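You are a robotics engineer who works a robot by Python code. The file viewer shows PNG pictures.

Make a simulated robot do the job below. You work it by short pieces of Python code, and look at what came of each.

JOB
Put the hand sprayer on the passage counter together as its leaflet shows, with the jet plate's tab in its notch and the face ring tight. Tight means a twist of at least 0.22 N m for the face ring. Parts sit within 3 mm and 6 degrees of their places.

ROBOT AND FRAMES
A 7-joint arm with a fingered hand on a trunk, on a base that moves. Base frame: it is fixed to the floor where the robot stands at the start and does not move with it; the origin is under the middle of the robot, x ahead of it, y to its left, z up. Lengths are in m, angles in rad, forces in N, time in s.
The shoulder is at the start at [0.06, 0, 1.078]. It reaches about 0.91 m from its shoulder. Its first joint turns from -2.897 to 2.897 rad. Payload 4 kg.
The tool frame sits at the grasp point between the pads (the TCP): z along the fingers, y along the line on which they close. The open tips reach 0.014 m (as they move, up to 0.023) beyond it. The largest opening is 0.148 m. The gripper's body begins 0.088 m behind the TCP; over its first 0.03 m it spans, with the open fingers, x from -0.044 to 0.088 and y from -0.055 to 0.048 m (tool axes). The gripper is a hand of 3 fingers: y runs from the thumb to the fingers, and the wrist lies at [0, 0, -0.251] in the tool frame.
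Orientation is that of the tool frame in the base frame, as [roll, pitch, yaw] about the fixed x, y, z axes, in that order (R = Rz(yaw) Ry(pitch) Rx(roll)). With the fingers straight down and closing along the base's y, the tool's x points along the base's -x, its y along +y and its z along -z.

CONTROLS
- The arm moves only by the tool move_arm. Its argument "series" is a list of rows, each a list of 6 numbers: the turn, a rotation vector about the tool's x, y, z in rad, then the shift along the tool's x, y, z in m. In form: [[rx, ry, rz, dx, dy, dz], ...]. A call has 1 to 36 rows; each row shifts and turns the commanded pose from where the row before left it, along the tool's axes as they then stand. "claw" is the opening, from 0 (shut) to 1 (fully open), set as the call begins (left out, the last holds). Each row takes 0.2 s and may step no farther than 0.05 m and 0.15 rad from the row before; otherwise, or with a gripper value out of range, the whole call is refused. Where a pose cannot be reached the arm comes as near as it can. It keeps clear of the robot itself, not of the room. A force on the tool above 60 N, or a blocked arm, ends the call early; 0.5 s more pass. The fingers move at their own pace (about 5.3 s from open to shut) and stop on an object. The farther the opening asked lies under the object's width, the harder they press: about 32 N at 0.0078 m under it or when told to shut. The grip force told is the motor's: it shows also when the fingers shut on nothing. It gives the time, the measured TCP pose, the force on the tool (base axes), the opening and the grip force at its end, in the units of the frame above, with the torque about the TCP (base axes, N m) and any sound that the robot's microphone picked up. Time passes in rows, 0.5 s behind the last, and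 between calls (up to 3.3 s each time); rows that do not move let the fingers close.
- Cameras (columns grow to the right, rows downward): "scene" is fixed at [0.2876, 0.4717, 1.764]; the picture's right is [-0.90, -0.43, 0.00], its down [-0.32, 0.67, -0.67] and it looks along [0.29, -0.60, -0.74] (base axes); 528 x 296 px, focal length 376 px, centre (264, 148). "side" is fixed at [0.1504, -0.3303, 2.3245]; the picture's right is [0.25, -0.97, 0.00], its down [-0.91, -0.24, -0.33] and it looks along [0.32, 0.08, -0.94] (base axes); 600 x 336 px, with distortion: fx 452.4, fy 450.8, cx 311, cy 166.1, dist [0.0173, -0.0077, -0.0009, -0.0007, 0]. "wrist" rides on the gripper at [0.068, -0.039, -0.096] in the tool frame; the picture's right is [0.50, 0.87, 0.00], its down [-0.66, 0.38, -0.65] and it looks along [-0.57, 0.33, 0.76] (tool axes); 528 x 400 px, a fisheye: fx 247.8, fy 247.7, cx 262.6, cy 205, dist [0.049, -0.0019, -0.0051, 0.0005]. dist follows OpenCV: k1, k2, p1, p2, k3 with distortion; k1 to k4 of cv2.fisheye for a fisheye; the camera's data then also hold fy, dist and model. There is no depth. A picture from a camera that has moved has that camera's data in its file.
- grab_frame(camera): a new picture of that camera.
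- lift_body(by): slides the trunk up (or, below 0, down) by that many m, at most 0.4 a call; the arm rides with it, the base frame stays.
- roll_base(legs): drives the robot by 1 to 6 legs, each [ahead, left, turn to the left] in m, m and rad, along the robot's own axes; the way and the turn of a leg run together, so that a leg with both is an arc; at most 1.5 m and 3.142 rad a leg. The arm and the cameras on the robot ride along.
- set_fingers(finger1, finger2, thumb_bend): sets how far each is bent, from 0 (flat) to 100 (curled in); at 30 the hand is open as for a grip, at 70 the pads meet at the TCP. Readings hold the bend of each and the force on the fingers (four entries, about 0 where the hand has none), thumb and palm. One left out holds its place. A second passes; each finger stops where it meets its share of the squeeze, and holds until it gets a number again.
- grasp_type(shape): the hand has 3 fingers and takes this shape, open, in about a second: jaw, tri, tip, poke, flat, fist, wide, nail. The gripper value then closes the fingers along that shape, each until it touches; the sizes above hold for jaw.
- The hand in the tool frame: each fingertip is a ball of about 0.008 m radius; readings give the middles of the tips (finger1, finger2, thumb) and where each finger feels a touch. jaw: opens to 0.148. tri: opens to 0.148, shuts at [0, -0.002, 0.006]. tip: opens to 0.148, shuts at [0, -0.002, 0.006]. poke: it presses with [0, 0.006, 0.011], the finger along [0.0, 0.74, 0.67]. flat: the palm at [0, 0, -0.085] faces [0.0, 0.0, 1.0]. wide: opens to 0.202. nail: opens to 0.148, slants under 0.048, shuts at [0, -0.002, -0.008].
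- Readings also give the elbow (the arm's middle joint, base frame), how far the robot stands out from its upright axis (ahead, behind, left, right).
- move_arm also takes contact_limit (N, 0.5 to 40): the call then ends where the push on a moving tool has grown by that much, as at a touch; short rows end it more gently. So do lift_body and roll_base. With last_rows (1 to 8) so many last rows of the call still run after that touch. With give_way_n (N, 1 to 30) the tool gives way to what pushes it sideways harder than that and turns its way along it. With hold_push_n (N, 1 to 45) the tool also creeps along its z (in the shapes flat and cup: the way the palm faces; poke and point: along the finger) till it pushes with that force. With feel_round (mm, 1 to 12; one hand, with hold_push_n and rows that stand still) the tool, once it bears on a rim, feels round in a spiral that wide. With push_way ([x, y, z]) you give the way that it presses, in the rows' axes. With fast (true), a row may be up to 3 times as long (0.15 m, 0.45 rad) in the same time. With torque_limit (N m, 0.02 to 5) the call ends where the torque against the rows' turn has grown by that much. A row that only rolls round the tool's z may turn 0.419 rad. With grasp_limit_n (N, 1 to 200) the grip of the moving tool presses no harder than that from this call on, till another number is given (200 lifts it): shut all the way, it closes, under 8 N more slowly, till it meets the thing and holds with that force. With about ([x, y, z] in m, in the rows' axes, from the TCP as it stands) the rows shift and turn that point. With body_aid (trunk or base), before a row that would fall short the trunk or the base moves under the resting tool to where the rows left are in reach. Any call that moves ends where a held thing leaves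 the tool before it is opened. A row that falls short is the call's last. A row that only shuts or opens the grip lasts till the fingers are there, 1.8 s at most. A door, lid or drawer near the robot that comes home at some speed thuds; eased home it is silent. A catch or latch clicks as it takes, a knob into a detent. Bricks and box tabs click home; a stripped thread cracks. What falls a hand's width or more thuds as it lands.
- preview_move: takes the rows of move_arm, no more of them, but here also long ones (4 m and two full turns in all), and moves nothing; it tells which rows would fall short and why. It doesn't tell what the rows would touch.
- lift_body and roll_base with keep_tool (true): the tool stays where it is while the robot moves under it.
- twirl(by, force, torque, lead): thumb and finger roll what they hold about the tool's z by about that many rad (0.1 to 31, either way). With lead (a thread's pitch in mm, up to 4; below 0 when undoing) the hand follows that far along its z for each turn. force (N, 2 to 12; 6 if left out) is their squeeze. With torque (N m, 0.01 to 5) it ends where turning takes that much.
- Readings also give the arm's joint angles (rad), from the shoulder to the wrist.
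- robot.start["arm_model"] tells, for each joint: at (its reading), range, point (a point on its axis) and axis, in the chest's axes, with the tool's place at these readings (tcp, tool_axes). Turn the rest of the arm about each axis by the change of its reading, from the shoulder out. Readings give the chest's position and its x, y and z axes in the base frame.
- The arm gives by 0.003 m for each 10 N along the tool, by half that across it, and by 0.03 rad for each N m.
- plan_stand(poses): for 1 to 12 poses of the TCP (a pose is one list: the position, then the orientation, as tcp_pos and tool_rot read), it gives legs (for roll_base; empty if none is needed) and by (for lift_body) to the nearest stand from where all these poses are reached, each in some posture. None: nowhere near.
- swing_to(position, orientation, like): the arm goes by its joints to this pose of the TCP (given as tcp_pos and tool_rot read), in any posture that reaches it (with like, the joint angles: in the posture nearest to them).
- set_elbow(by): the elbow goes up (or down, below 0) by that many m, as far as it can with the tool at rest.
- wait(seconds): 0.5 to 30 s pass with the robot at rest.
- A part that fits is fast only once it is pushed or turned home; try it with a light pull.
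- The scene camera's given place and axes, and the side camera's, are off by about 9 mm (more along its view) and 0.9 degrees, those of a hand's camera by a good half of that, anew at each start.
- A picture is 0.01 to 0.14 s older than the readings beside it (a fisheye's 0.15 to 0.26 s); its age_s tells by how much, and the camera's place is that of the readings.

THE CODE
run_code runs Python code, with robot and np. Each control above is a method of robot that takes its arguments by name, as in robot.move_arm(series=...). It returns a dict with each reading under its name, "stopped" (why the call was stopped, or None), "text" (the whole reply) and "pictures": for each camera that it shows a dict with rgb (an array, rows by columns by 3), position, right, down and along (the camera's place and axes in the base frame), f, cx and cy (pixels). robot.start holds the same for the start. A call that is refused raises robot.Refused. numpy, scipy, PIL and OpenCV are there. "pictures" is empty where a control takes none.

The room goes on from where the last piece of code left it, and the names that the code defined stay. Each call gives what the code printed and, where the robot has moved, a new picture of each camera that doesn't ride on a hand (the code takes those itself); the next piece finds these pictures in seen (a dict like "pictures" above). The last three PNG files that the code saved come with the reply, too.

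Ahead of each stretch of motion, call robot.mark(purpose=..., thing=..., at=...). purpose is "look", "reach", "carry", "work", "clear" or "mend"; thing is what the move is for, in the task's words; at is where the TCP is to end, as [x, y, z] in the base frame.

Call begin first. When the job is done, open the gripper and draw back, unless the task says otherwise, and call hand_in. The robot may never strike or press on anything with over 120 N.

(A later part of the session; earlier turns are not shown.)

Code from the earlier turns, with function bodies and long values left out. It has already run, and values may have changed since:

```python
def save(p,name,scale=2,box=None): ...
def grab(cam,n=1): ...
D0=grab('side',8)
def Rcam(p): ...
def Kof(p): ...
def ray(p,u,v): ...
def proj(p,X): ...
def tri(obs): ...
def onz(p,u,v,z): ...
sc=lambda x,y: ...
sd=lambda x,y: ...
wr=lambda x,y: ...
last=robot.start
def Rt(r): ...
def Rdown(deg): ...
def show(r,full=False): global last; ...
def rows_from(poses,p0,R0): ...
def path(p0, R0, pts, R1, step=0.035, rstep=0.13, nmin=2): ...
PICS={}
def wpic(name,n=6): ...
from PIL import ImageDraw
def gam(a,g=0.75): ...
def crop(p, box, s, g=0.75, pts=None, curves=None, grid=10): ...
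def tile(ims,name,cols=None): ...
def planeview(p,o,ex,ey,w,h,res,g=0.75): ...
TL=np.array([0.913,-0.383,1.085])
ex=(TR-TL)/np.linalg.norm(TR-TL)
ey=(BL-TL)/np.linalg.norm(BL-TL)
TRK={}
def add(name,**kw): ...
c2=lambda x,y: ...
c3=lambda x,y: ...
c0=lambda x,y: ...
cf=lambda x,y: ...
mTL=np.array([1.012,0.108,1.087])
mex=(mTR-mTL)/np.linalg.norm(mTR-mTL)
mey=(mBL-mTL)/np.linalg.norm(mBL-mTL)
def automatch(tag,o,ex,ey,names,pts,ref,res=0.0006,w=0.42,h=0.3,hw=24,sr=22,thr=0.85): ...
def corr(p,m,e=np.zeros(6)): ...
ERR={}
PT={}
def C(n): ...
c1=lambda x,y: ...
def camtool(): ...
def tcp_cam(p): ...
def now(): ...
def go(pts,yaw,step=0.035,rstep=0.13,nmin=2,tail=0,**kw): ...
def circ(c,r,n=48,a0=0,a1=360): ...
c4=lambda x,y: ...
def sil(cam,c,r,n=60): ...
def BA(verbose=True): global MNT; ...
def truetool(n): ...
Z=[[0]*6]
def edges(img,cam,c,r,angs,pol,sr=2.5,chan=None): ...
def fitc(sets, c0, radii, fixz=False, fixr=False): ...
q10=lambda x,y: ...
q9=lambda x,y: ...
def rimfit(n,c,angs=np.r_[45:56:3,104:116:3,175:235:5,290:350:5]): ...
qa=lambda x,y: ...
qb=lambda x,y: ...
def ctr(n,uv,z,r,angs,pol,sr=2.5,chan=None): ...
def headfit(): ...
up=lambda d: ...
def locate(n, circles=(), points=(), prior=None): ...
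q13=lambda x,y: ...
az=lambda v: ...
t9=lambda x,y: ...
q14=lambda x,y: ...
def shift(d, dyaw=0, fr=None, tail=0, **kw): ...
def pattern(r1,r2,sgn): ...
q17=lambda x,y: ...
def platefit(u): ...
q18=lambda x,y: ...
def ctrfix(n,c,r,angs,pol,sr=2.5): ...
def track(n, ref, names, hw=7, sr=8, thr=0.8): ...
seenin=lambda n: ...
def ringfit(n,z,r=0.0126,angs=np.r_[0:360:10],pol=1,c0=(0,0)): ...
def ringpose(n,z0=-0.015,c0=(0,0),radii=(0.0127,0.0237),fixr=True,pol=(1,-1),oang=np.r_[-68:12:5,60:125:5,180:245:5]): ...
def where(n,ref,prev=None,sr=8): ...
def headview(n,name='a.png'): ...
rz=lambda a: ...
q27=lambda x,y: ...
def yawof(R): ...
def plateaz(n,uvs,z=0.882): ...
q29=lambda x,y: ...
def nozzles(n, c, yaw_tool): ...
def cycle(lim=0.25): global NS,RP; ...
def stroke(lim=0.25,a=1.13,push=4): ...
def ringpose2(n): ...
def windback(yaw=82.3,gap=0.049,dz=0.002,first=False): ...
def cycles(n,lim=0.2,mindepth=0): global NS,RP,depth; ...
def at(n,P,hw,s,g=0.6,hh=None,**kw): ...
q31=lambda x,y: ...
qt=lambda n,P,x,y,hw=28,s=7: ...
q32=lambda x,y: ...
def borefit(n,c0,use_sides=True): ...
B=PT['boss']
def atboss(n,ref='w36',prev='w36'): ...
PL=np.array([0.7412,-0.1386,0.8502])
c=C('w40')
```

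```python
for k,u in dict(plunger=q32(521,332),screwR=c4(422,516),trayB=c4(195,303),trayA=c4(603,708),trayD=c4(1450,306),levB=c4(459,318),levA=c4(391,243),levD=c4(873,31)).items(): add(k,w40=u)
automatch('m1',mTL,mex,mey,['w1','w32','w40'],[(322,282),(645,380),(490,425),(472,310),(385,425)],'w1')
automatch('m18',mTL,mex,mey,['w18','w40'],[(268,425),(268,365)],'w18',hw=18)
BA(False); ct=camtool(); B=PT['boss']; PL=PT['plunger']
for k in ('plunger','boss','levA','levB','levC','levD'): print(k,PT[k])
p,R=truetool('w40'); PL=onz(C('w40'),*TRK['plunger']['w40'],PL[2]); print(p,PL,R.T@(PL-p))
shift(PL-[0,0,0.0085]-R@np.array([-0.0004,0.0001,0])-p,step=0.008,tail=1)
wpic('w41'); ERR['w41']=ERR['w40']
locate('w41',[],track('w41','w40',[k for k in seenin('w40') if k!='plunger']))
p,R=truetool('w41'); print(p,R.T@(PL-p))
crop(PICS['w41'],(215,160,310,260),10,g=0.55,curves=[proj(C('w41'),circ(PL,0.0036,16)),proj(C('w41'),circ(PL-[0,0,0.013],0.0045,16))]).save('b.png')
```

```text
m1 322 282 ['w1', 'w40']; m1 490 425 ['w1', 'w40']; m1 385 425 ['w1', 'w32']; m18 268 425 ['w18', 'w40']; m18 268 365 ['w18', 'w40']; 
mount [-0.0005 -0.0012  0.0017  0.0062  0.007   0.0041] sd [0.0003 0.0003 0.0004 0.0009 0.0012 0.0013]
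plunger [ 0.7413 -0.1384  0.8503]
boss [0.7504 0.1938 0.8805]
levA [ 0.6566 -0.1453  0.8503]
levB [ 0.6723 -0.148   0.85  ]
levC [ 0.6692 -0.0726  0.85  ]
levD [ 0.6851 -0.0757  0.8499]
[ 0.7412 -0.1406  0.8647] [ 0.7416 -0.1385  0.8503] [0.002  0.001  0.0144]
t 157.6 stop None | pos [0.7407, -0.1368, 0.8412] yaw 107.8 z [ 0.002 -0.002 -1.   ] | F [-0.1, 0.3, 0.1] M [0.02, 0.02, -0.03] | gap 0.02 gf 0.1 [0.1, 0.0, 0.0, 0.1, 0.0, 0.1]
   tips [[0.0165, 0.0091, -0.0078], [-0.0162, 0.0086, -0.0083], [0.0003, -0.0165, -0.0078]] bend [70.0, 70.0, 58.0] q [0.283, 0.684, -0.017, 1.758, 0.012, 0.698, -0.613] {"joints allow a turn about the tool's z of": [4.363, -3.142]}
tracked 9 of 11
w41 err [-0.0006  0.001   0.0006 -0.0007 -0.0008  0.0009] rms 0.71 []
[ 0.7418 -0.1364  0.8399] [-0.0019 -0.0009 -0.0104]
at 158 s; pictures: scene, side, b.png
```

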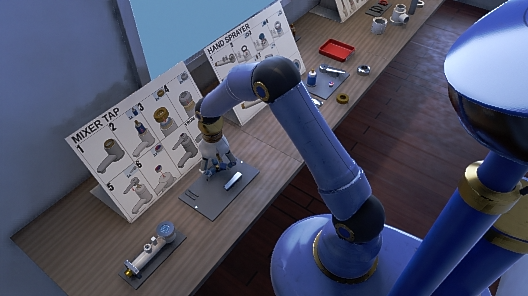

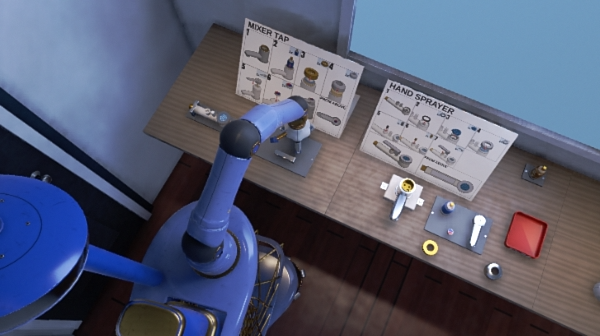

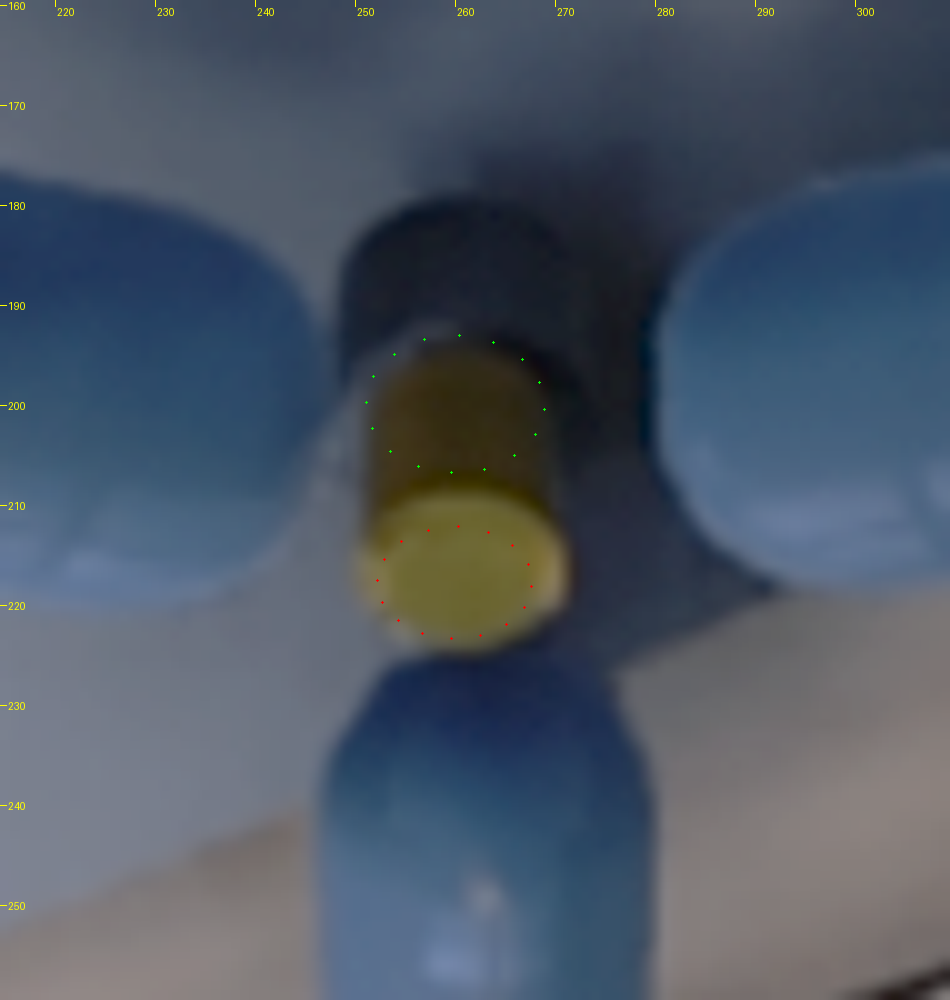

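```python
show(robot.move_arm(series=[[0,0,0,-0.001,-0.0005,-0.001]])); wpic('w42')
def yellow(n,box=(240,185,290,232)):
    g=np.asarray(PICS[n]['rgb']).astype(float)[box[1]:box[3],box[0]:box[2]]; m=(g[...,0]-g[...,2])/(g[...,0]+g[...,2]+4)>0.2
    v,u=np.nonzero(m); return u.mean()+box[0],v.min()+box[1],v.max()+box[1]
y=yellow('w42'); print(yellow('w41'),y)
if abs(y[0]-263.3)<1.6:
    show(robot.move_arm(series=Z*3,claw=0,grasp_limit_n=6)); wpic('w43')
tile([crop(PICS[k],(228,170,298,245),11,g=0.5,curves=[proj(ct,circ([-0.0005,0.0001,-0.0095],0.0036,16))]) for k in ('w42','w43') if k in PICS],'b.png')
```

```text
t 158.2 stop None | pos [0.7411, -0.1396, 0.8421] yaw 107.8 z [ 0.002 -0.002 -1.   ] | F [0.1, -0.3, 0.2] M [0.01, 0.01, -0.01] | gap 0.02 gf 0.0 [0.0, 0.1, 0.1, 0.0, 0.1, 0.1]
   tips [[0.0165, 0.0091, -0.0078], [-0.0162, 0.0086, -0.0083], [0.0003, -0.0165, -0.0078]] bend [70.0, 70.0, 58.0] q [0.286, 0.682, -0.017, 1.756, 0.012, 0.702, -0.616] {"joints allow a turn about the tool's z of": [4.363, -3.142]}
(np.float64(260.72025052192066), np.int64(195), np.int64(224)) (np.float64(262.4771784232365), np.int64(193), np.int64(221))
t 159.8 stop None | pos [0.7411, -0.1394, 0.842] yaw 107.8 z [ 0.002 -0.002 -1.   ] | F [0.2, 0.0, -0.7] M [0.0, -0.03, -0.02] | gap 0.006 gf 4.5 [4.5, 2.5, 0.1, 0.0, 4.2, 0.1]
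   tips [[0.0096, 0.0059, -0.0081], [-0.0087, 0.0049, -0.0094], [-0.0001, -0.0113, -0.0075]] bend [73.0, 74.0, 62.0] q [0.286, 0.682, -0.017, 1.756, 0.012, 0.702, -0.616] {'mean force': [-0.05, 0.06, 0.03], 'touch': [[0.0047, 0.0013, -0.0076], [-0.003, 0.002, -0.0084], [0.0009, -0.0053, -0.0087]], "joints allow a turn about the tool's z of": [4.363, -3.142]}
at 160 s; pictures: scene, side, b.png
```

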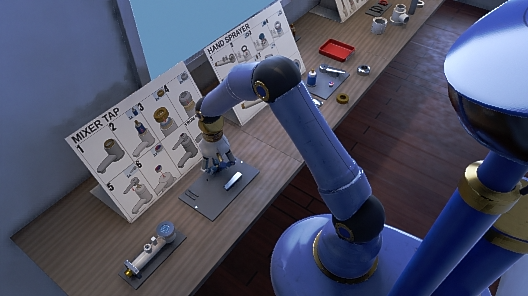

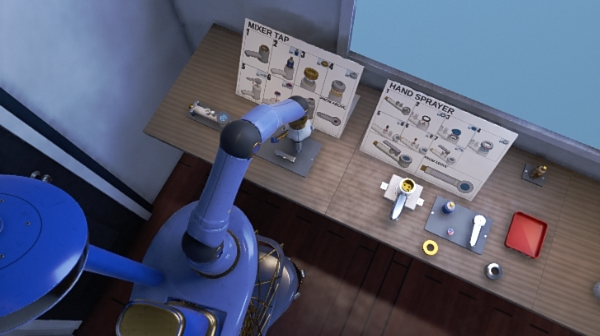

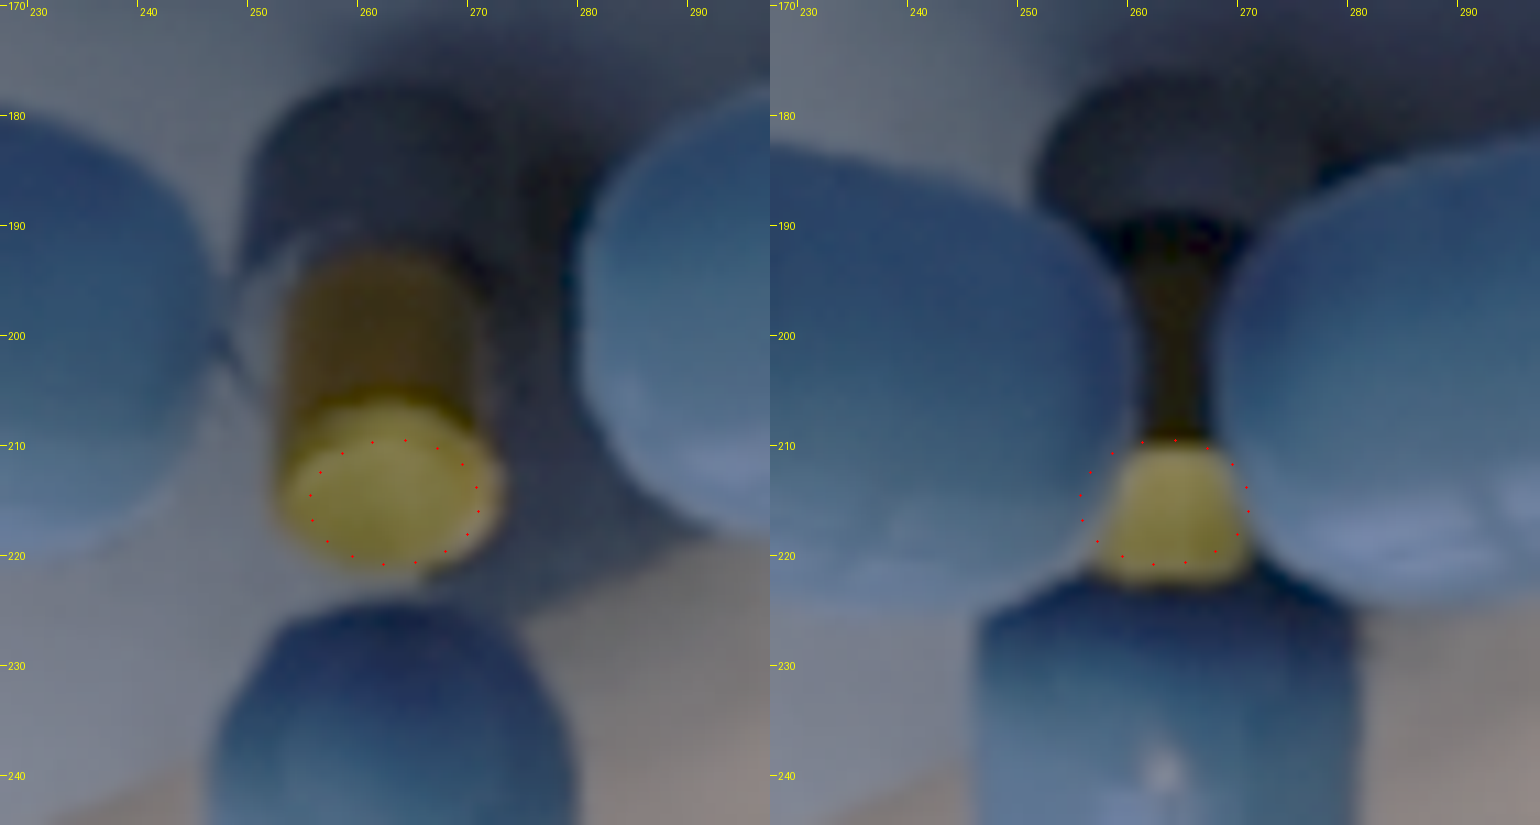

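```python
robot.mark(purpose='carry',thing='valve plunger into the spring',at=[0.7504,0.1938,0.88])
show(robot.move_arm(series=[up(0.003),up(0.004),up(0.005),up(0.008),up(0.01),up(0.004)])); wpic('w44')
crop(PICS['w44'],(235,170,295,235),15,g=0.5,curves=[proj(ct,circ([-0.0003,0.0002,-0.0115],0.0045,16)),proj(ct,circ([-0.0003,0.0002,0.0],0.0045,16)),proj(ct,circ([-0.0003,0.0002,0.008],0.002,12))]).save('b.png')
S=grab('scene',6); u,v=proj(S,last['tcp_pos'])[0].round().astype(int); crop(S,(u-25,v-25,u+25,v+25),14).save('a.png')
```

```text
t 161.3 stop None | pos [0.7419, -0.139, 0.8762] yaw 107.8 z [ 0.003 -0.003 -1.   ] | F [0.1, 0.1, -0.7] M [0.03, 0.01, 0.03] | gap 0.0061 gf 4.1 [4.4, 2.2, 0.1, 0.0, 4.6, 0.0]
   tips [[0.0099, 0.0049, -0.0081], [-0.0087, 0.0049, -0.0094], [-0.0001, -0.0113, -0.0075]] bend [73.0, 74.0, 62.0] q [0.286, 0.614, -0.017, 1.747, 0.009, 0.777, -0.614] {'touch': [[0.0055, 0.0022, -0.0081], [-0.003, 0.002, -0.0078], [0.0013, -0.0046, -0.0072]], "joints allow a turn about the tool's z of": [4.363, -3.142]}
at 161 s; pictures: scene, side, b.png, a.png
```

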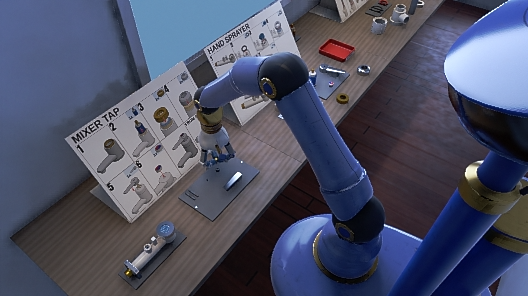

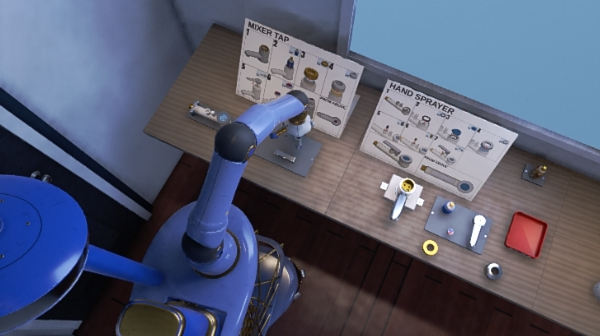

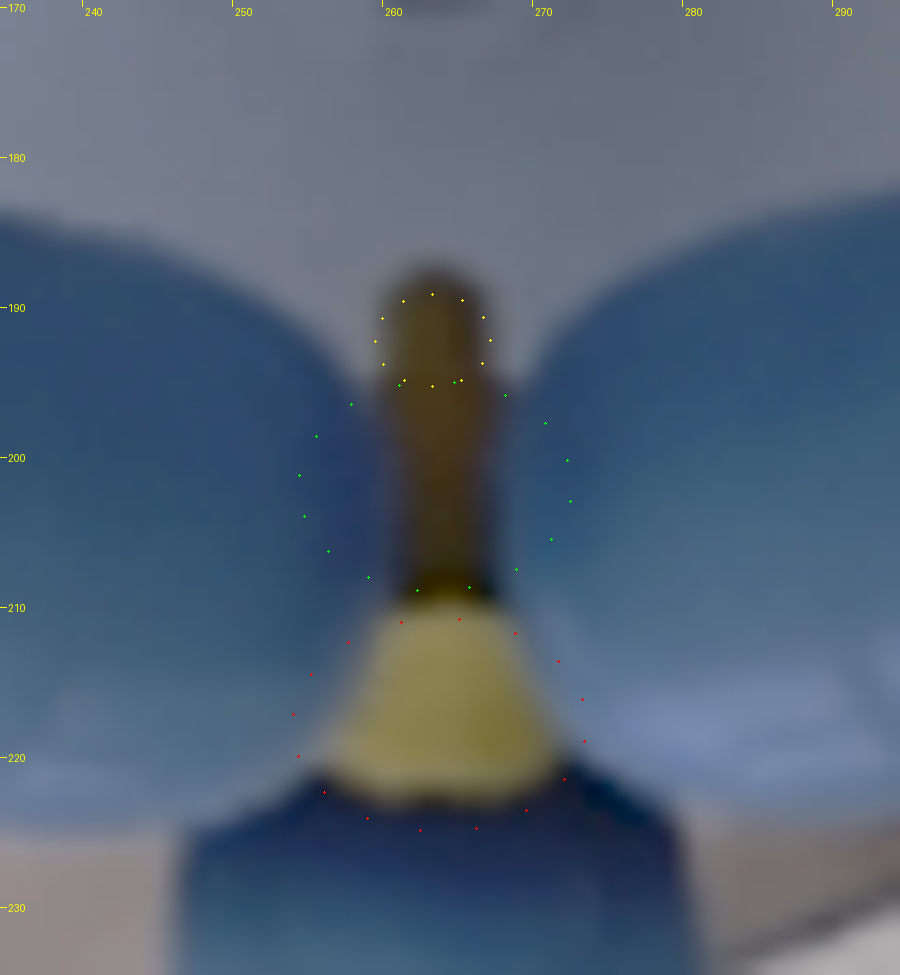

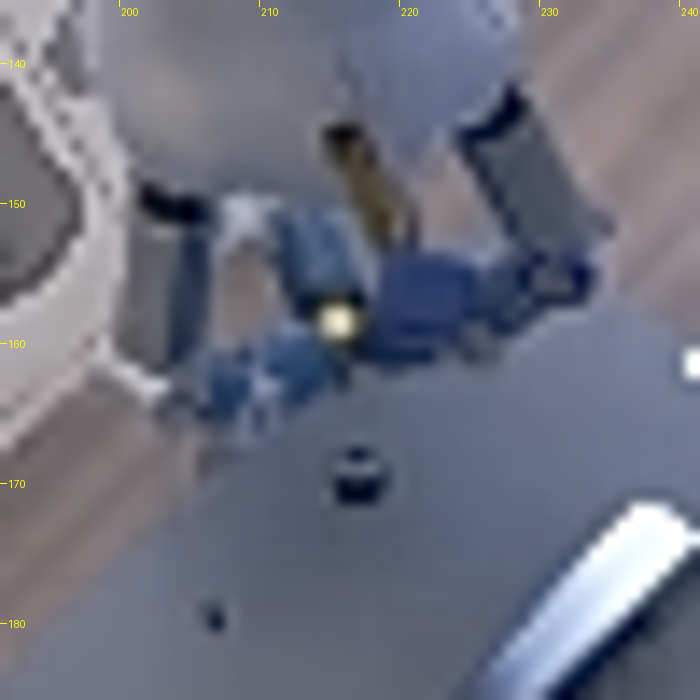

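```python
SO=np.array([-0.0004,0.0004,0])
tgt=B+[0,0,0.016]-Rdown(108)@SO
p0,R0=now(); cp=[[0.742,-0.11,0.96],[tgt[0],tgt[1],0.99],[tgt[0],tgt[1],0.94],tgt]
print(np.array([q for q,_ in path(p0,R0,cp,Rdown(108),0.04)])[-4:])
ps=path(p0,R0,cp[:-1]+[tgt+[0,0,0.012]],Rdown(108),0.04); ps+=[(tgt+[0,0,0.004],Rdown(108)),(tgt,Rdown(108))]
show(robot.move_arm(series=rows_from(ps,p0,R0)+Z))
atboss('w45')
```

```text
[[0.7488 0.1494 0.9507]
 [0.7496 0.1835 0.9329]
 [0.7499 0.1936 0.9095]
 [0.7499 0.1941 0.8965]]
t 164.4 stop None | pos [0.7493, 0.1942, 0.897] yaw 108.3 z [-0.001 -0.001 -1.   ] | F [0.3, 0.5, -0.5] M [-0.02, 0.02, 0.01] | gap 0.006 gf 4.3 [4.5, 1.9, 0.0, 0.1, 4.4, 0.1]
   tips [[0.0099, 0.0049, -0.0081], [-0.0087, 0.0048, -0.0086], [-0.0001, -0.0113, -0.0075]] bend [73.0, 74.0, 62.0] q [-0.332, 0.642, 0.077, 1.618, -0.059, 0.885, 0.115] {'touch': [[0.0046, 0.0016, -0.0082], [-0.003, 0.0021, -0.0076], [0.001, -0.0045, -0.0083]], "joints allow a turn about the tool's z of": [3.665, -3.84]}
tracked 11 of 11
w45 err [-0.001   0.0006  0.0029  0.0013 -0.0005 -0.0002] rms 1.11 [17]
[0.7494 0.1939 0.8992] boss in tool [-0.0004  0.0009  0.0188]
at 164 s; pictures: scene, side, b.png
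```

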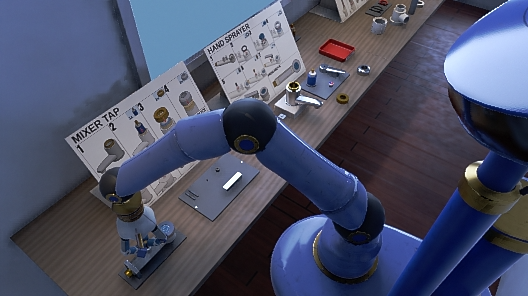

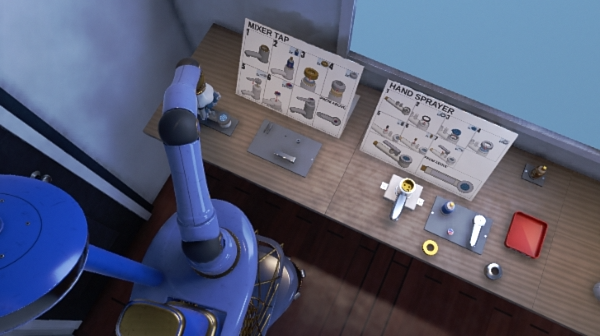

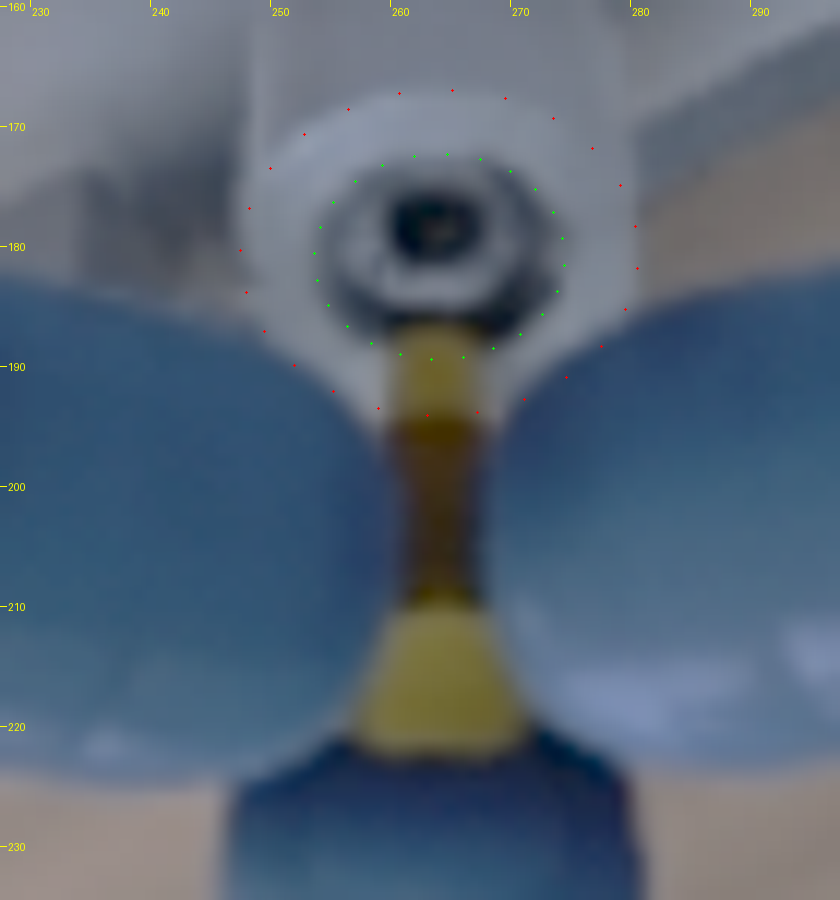

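```python
qz=lambda x,y:(228+x/12-.5,160+y/12-.5)
H=onz(C('w45'),*qz(437,228),B[2]-0.002); p,R=truetool('w45'); print('hole',H,R.T@(H-p))
for z in (0.009,0.010,0.011): print('tip',onz(ct,*qz(435,322),z)-0.002*np.array([0.866,-0.5,0]))
print('head foot',onz(ct,*qz(437,417),0.0005)-0.0045*np.array([0.866,-0.5,0]))
show(robot.move_arm(series=[[0,0,0,0.0002,0.0001,0.004],[0,0,0,0,0,0.002]]+Z*2))
atboss('w46',prev='w38'); p,R=truetool('w46'); print('hole in tool',R.T@(H-p))
```

```text
hole [0.7501 0.194  0.8785] [-0.0001  0.0006  0.0208]
tip [ 0.0007 -0.0002  0.009 ]
tip [0.0001 0.0002 0.01  ]
tip [-0.0005  0.0006  0.011 ]
head foot [-0.0002  0.0003  0.0005]
t 165.3 stop None | pos [0.7478, 0.1927, 0.8905] yaw 108.3 z [ 0.001 -0.001 -1.   ] | F [-1.0, 0.0, 0.4] M [0.04, 0.04, 0.01] | gap 0.006 gf 4.2 [4.5, 1.8, 0.0, 0.1, 4.5, 0.0]
   tips [[0.0099, 0.0049, -0.0081], [-0.0087, 0.0048, -0.0086], [-0.0001, -0.0113, -0.0075]] bend [73.0, 74.0, 62.0] q [-0.335, 0.653, 0.077, 1.627, -0.061, 0.867, 0.119] {'mean force': [-0.07, -0.17, -0.2], 'touch': [[0.0049, 0.0016, -0.0081], [-0.0028, 0.0018, -0.0084], [0.0009, -0.0045, -0.0076]], "joints allow a turn about the tool's z of": [3.665, -3.84]}
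tracked 11 of 11
w46 err [-0.0006 -0.0006  0.0002  0.0022 -0.0006  0.0013] rms 0.82 [17]
[0.7475 0.1937 0.8901] boss in tool [-0.0008  0.0028  0.0097]
hole in tool [-0.0005  0.0025  0.0117]
at 165 s; pictures: scene, side, b.png
```

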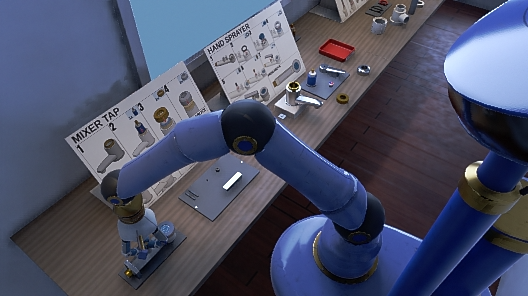

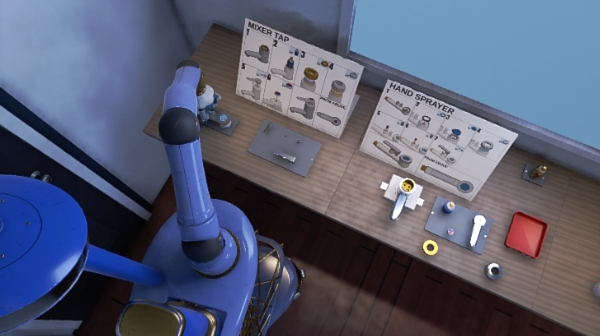

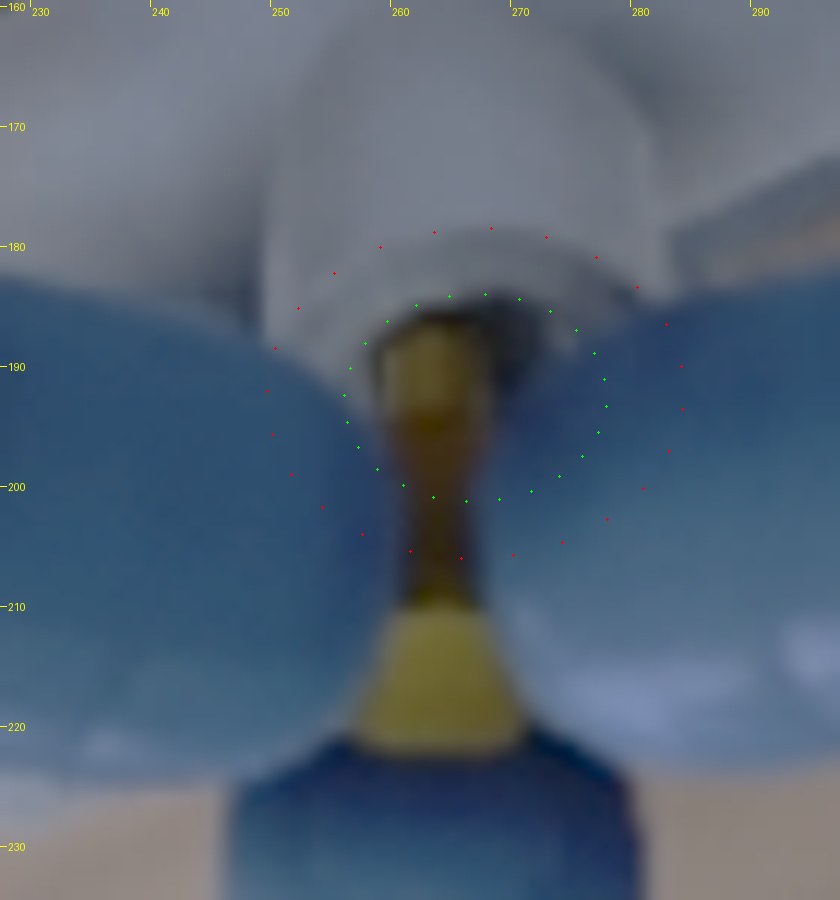

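```python
show(robot.move_arm(series=[[0,0,0,-0.0005,0.0017,0]]+Z*2))
atboss('w47',prev='w46'); p,R=truetool('w47'); print('hole in tool',R.T@(H-p))
```

```text
t 166.1 stop None | pos [0.7507, 0.1959, 0.8905] yaw 108.3 z [ 0.001 -0.001 -1.   ] | F [-0.3, 0.6, 0.2] M [-0.01, 0.01, -0.01] | gap 0.006 gf 4.2 [4.6, 2.0, 0.0, 0.0, 4.8, 0.0]
   tips [[0.0099, 0.0049, -0.0081], [-0.0087, 0.0048, -0.0086], [-0.0001, -0.0113, -0.0075]] bend [73.0, 74.0, 62.0] q [-0.335, 0.656, 0.077, 1.616, -0.061, 0.873, 0.119] {'mean force': [0.17, 0.03, 0.0], 'touch': [[0.0051, 0.0023, -0.0084], [-0.0027, 0.0017, -0.008], [0.0014, -0.0043, -0.0081]], "joints allow a turn about the tool's z of": [3.665, -3.84]}
tracked 11 of 11
w47 err [-0.0021 -0.0011  0.0004 -0.0002  0.0007  0.0015] rms 0.54 [17]
[0.7497 0.1948 0.8904] boss in tool [-0.0011  0.0004  0.0099]
hole in tool [-0.0008  0.0001  0.0119]
at 166 s; pictures: scene, side, b.png
```

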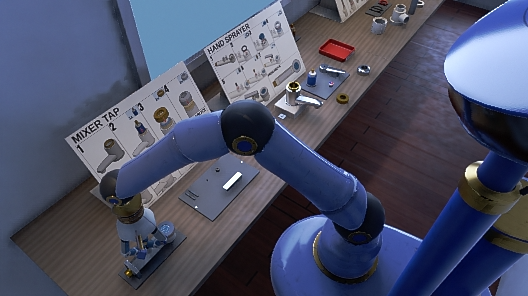

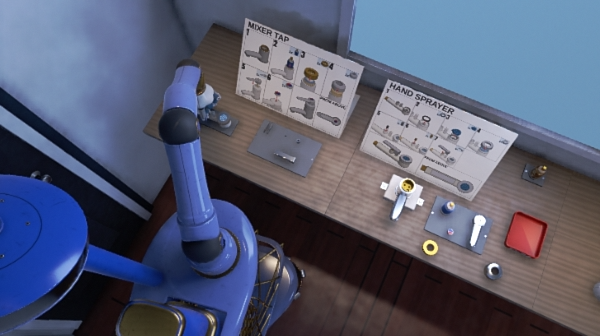

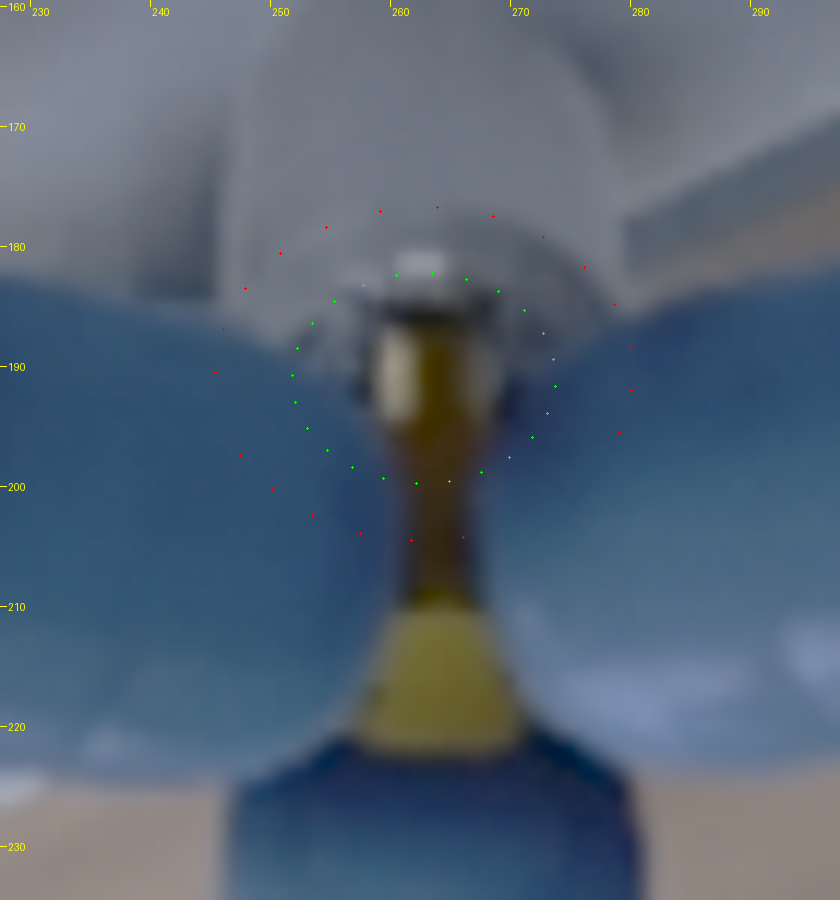

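```python
show(robot.move_arm(series=[[0,0,0,-0.0004,0,0.0006]]+[[0,0,0,0,0,0.001]]*3+[[0,0,0,0,0,0.0018]]*4+Z,contact_limit=1.8))
atboss('w48',prev='w47'); p,R=truetool('w48'); print('hole in tool',R.T@(H-p))
```

```text
t 168.1 stop None | pos [0.7505, 0.1932, 0.8806] yaw 108.3 z [ 0.001 -0.001 -1.   ] | F [0.6, 0.4, 0.1] M [-0.03, 0.01, -0.01] | gap 0.0062 gf 3.9 [5.0, 2.2, 0.1, 0.0, 5.3, 0.0]
   tips [[0.0099, 0.0049, -0.0081], [-0.0087, 0.0048, -0.0086], [0.0005, -0.0107, -0.0082]] bend [73.0, 74.0, 62.0] q [-0.333, 0.674, 0.075, 1.621, -0.063, 0.848, 0.119] {'touch': [[0.0044, 0.0018, -0.0075], [-0.0033, 0.0013, -0.0078], [0.0012, -0.0052, -0.0091]], "joints allow a turn about the tool's z of": [3.665, -3.84]}
tracked 10 of 11
w48 err [-0.0009  0.0002  0.0006  0.0016 -0.0005 -0.0017] rms 0.65 [17]
[0.7497 0.1939 0.8806] boss in tool [-0.0003  0.0007  0.0001]
hole in tool [0.     0.0004 0.0021]
at 168 s; pictures: scene, side, b.png
```

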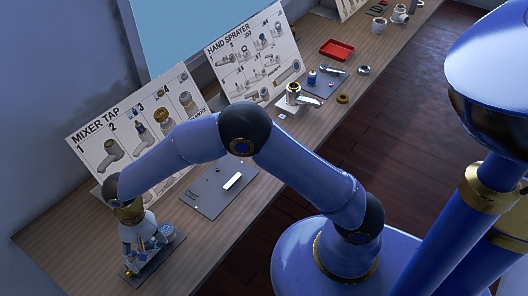

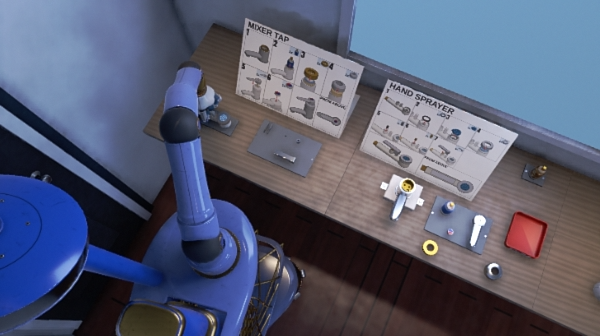

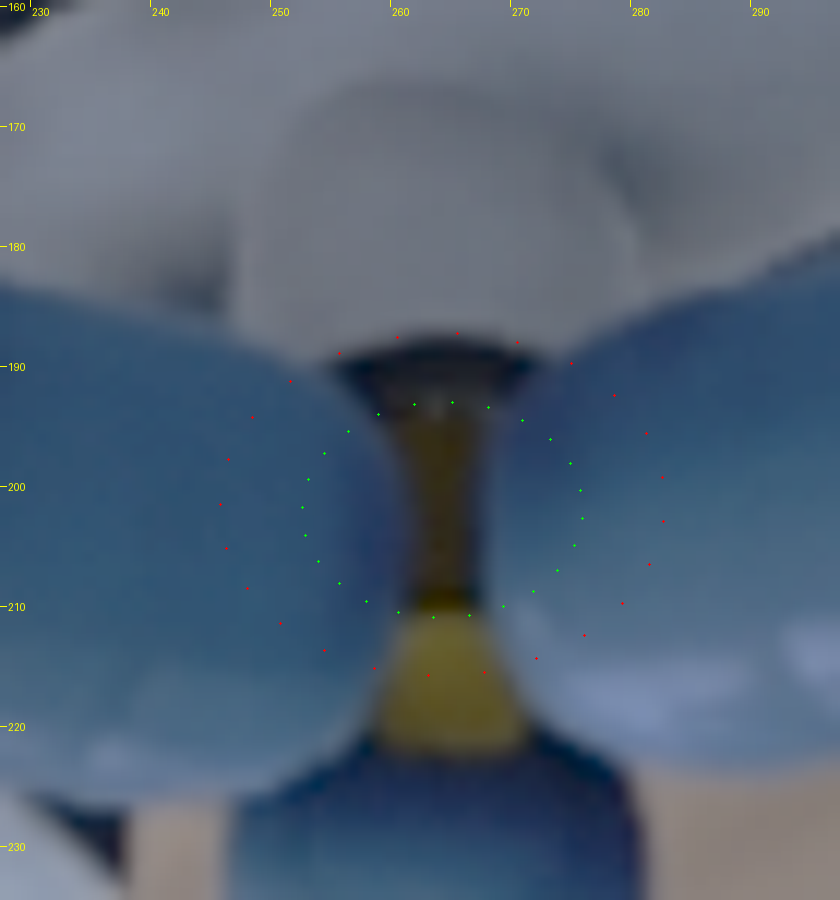

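```python
show(robot.move_arm(series=[[0,0,0,0,0,0.001]]+Z*3,hold_push_n=2))
robot.mark(purpose='clear',thing='valve plunger in the bore',at=[0.75,0.194,0.912])
show(robot.move_arm(series=Z+[up(0.003),up(0.01),up(0.014),up(0.006)],claw=0.022/0.148))
wpic('w49'); ERR['w49']=ERR['w39']
locate('w49',[(PT['facering'],0.0236,np.r_[-70:30:6],-1)],track('w49','w36',[k for k in seenin('w36') if k!='facering']))
c=C('w49'); at('w49',B,35,11,g=0.5,curves=[proj(c,circ(B,0.0092,24)),proj(c,circ(B+[0,0,0.010],0.0036,12))]).save('b.png')
Pl=np.array([0.669,-0.12,0.84])
tile([at('w0',Pl,25,10,hh=18),at('w1',Pl,25,10,hh=18),at('w2',Pl,36,7,hh=25),at('w28',Pl,25,10,hh=18),at('w33',Pl,50,5,hh=36),at('w35',Pl,50,5,hh=36),at('w15',Pl,50,5,hh=36),at('s19',Pl,25,10,hh=18),at('w32',Pl,50,5,hh=36)],'a.png',3)
```

```text
t 169.1 stop None | pos [0.7491, 0.1929, 0.8787] yaw 108.3 z [ 0.001 -0.001 -1.   ] | F [1.2, 0.2, 2.8] M [0.05, -0.01, 0.01] | gap 0.0063 gf 6.4 [7.7, 3.2, 0.1, 0.0, 6.3, 0.0]
   tips [[0.0099, 0.0049, -0.0081], [-0.0094, 0.0051, -0.0095], [0.0005, -0.0107, -0.0082]] bend [73.0, 74.0, 62.0] q [-0.333, 0.675, 0.075, 1.625, -0.061, 0.845, 0.119] {'mean force': [-0.04, 0.26, 2.36], 'touch': [[0.0065, 0.0015, -0.0056], [-0.0036, 0.0023, -0.008], [0.0011, -0.0044, -0.0091]], "joints allow a turn about the tool's z of": [3.665, -3.84]}
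t 171.3 stop None | pos [0.7502, 0.194, 0.9111] yaw 108.4 z [ 0.001  0.    -1.   ] | F [-0.6, 0.6, 1.1] M [0.0, 0.01, 0.0] | gap 0.0228 gf 0.0 [0.0, 0.0, 0.0, 0.0, 0.1, 0.1]
   tips [[0.0177, 0.0096, -0.0075], [-0.0164, 0.01, -0.0082], [-0.0002, -0.0189, -0.0079]] bend [70.0, 70.0, 57.0] q [-0.33, 0.621, 0.079, 1.604, -0.058, 0.918, 0.113] {"joints allow a turn about the tool's z of": [3.665, -3.84]}
tracked 10 of 11
w49 err [-0.0006 -0.0006 -0.0017  0.0009 -0.0013  0.001 ] rms 0.77 [17]
at 171 s; pictures: scene, side, b.png, a.png
```

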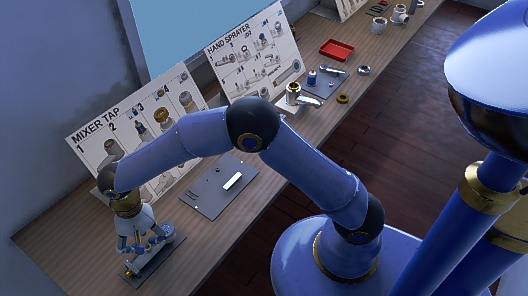

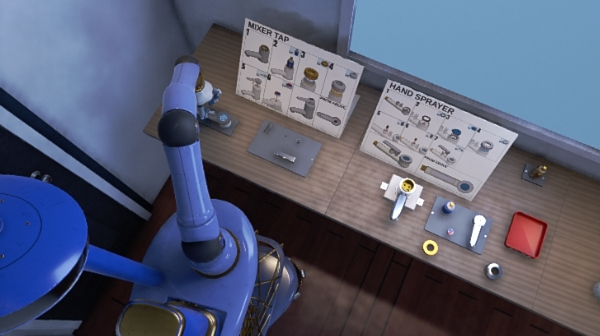

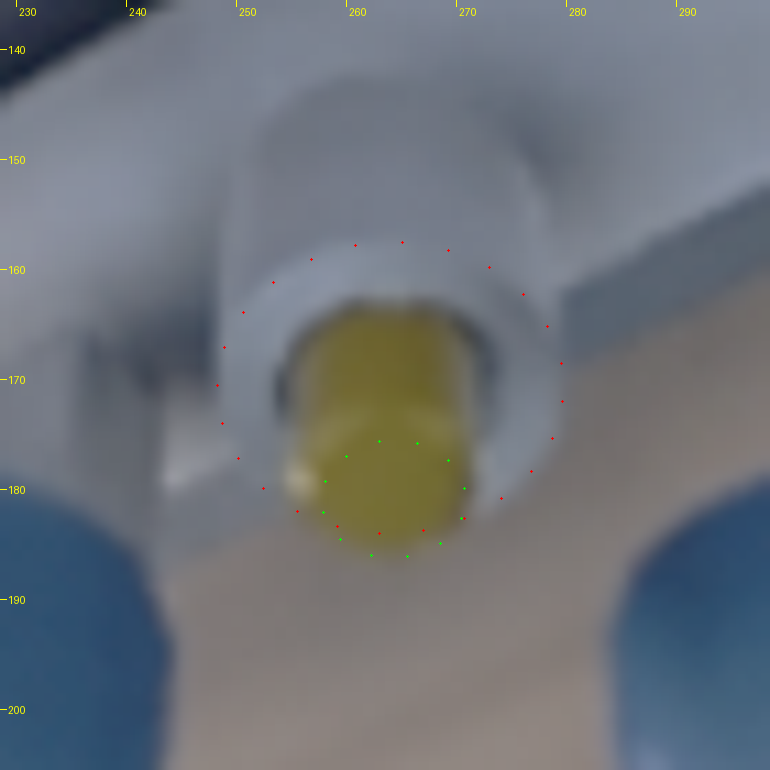

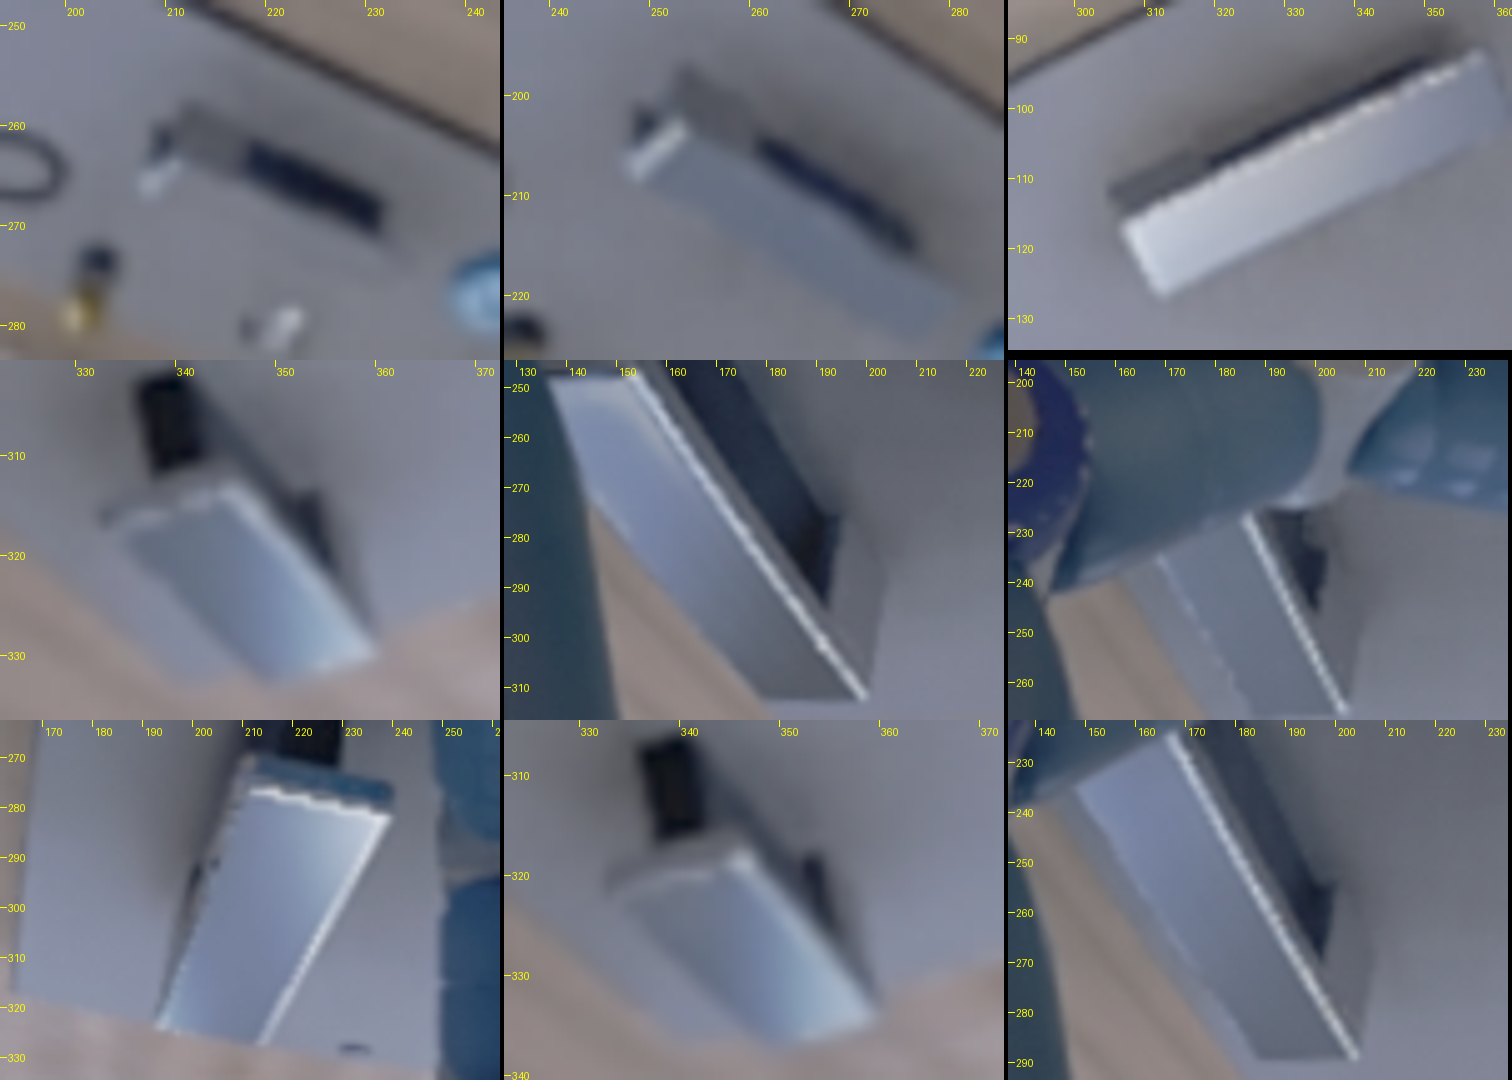

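```python
la=(PT['levC']+PT['levD']-PT['levA']-PT['levB'])/2; print('len',np.linalg.norm(la),'az',az(la)); la[2]=0; la/=np.linalg.norm(la); ln=np.array([la[1],-la[0],0])
LE=(PT['levA']+PT['levB'])/2; print(LE)
def sideview(n,s):
    im=planeview(C(n),LE+s*0.0085*ln-0.01*la+[0,0,0.005],la,[0,0,-1],0.09,0.032,0.000125,g=0.6); d=ImageDraw.Draw(im)
    for i in range(0,90,5): d.line([i*8,0,i*8,8],fill='yellow'); d.text((i*8+2,8),str(i-10),fill='yellow')
    for i in range(0,32,5): d.line([0,i*8,8,i*8],fill='yellow'); d.text((10,i*8),str(5-i),fill='yellow')
    return im
tile([sideview('w0',-1),sideview('w1',-1),sideview('w2',-1),sideview('w32',1),sideview('w33',1),sideview('w28',1)],'a.png',2)
def lv(p):
    im=planeview(p,TL+ex*0.2+ey*0.215,ex,ey,0.21,0.07,0.00015,g=0.8); d=ImageDraw.Draw(im)
    for i in range(0,1400,100): d.line([i,0,i,8],fill='yellow'); d.text((i+2,8),str(i),fill='yellow')
    return im
tile([lv(C('w4')),lv(C('w40')),lv(D0)],'b.png',1)
```

```text
len 0.07363324051583856 az 80.11978131604792
[ 0.6645 -0.1467  0.8502]
at 171 s; pictures: a.png, b.png
```

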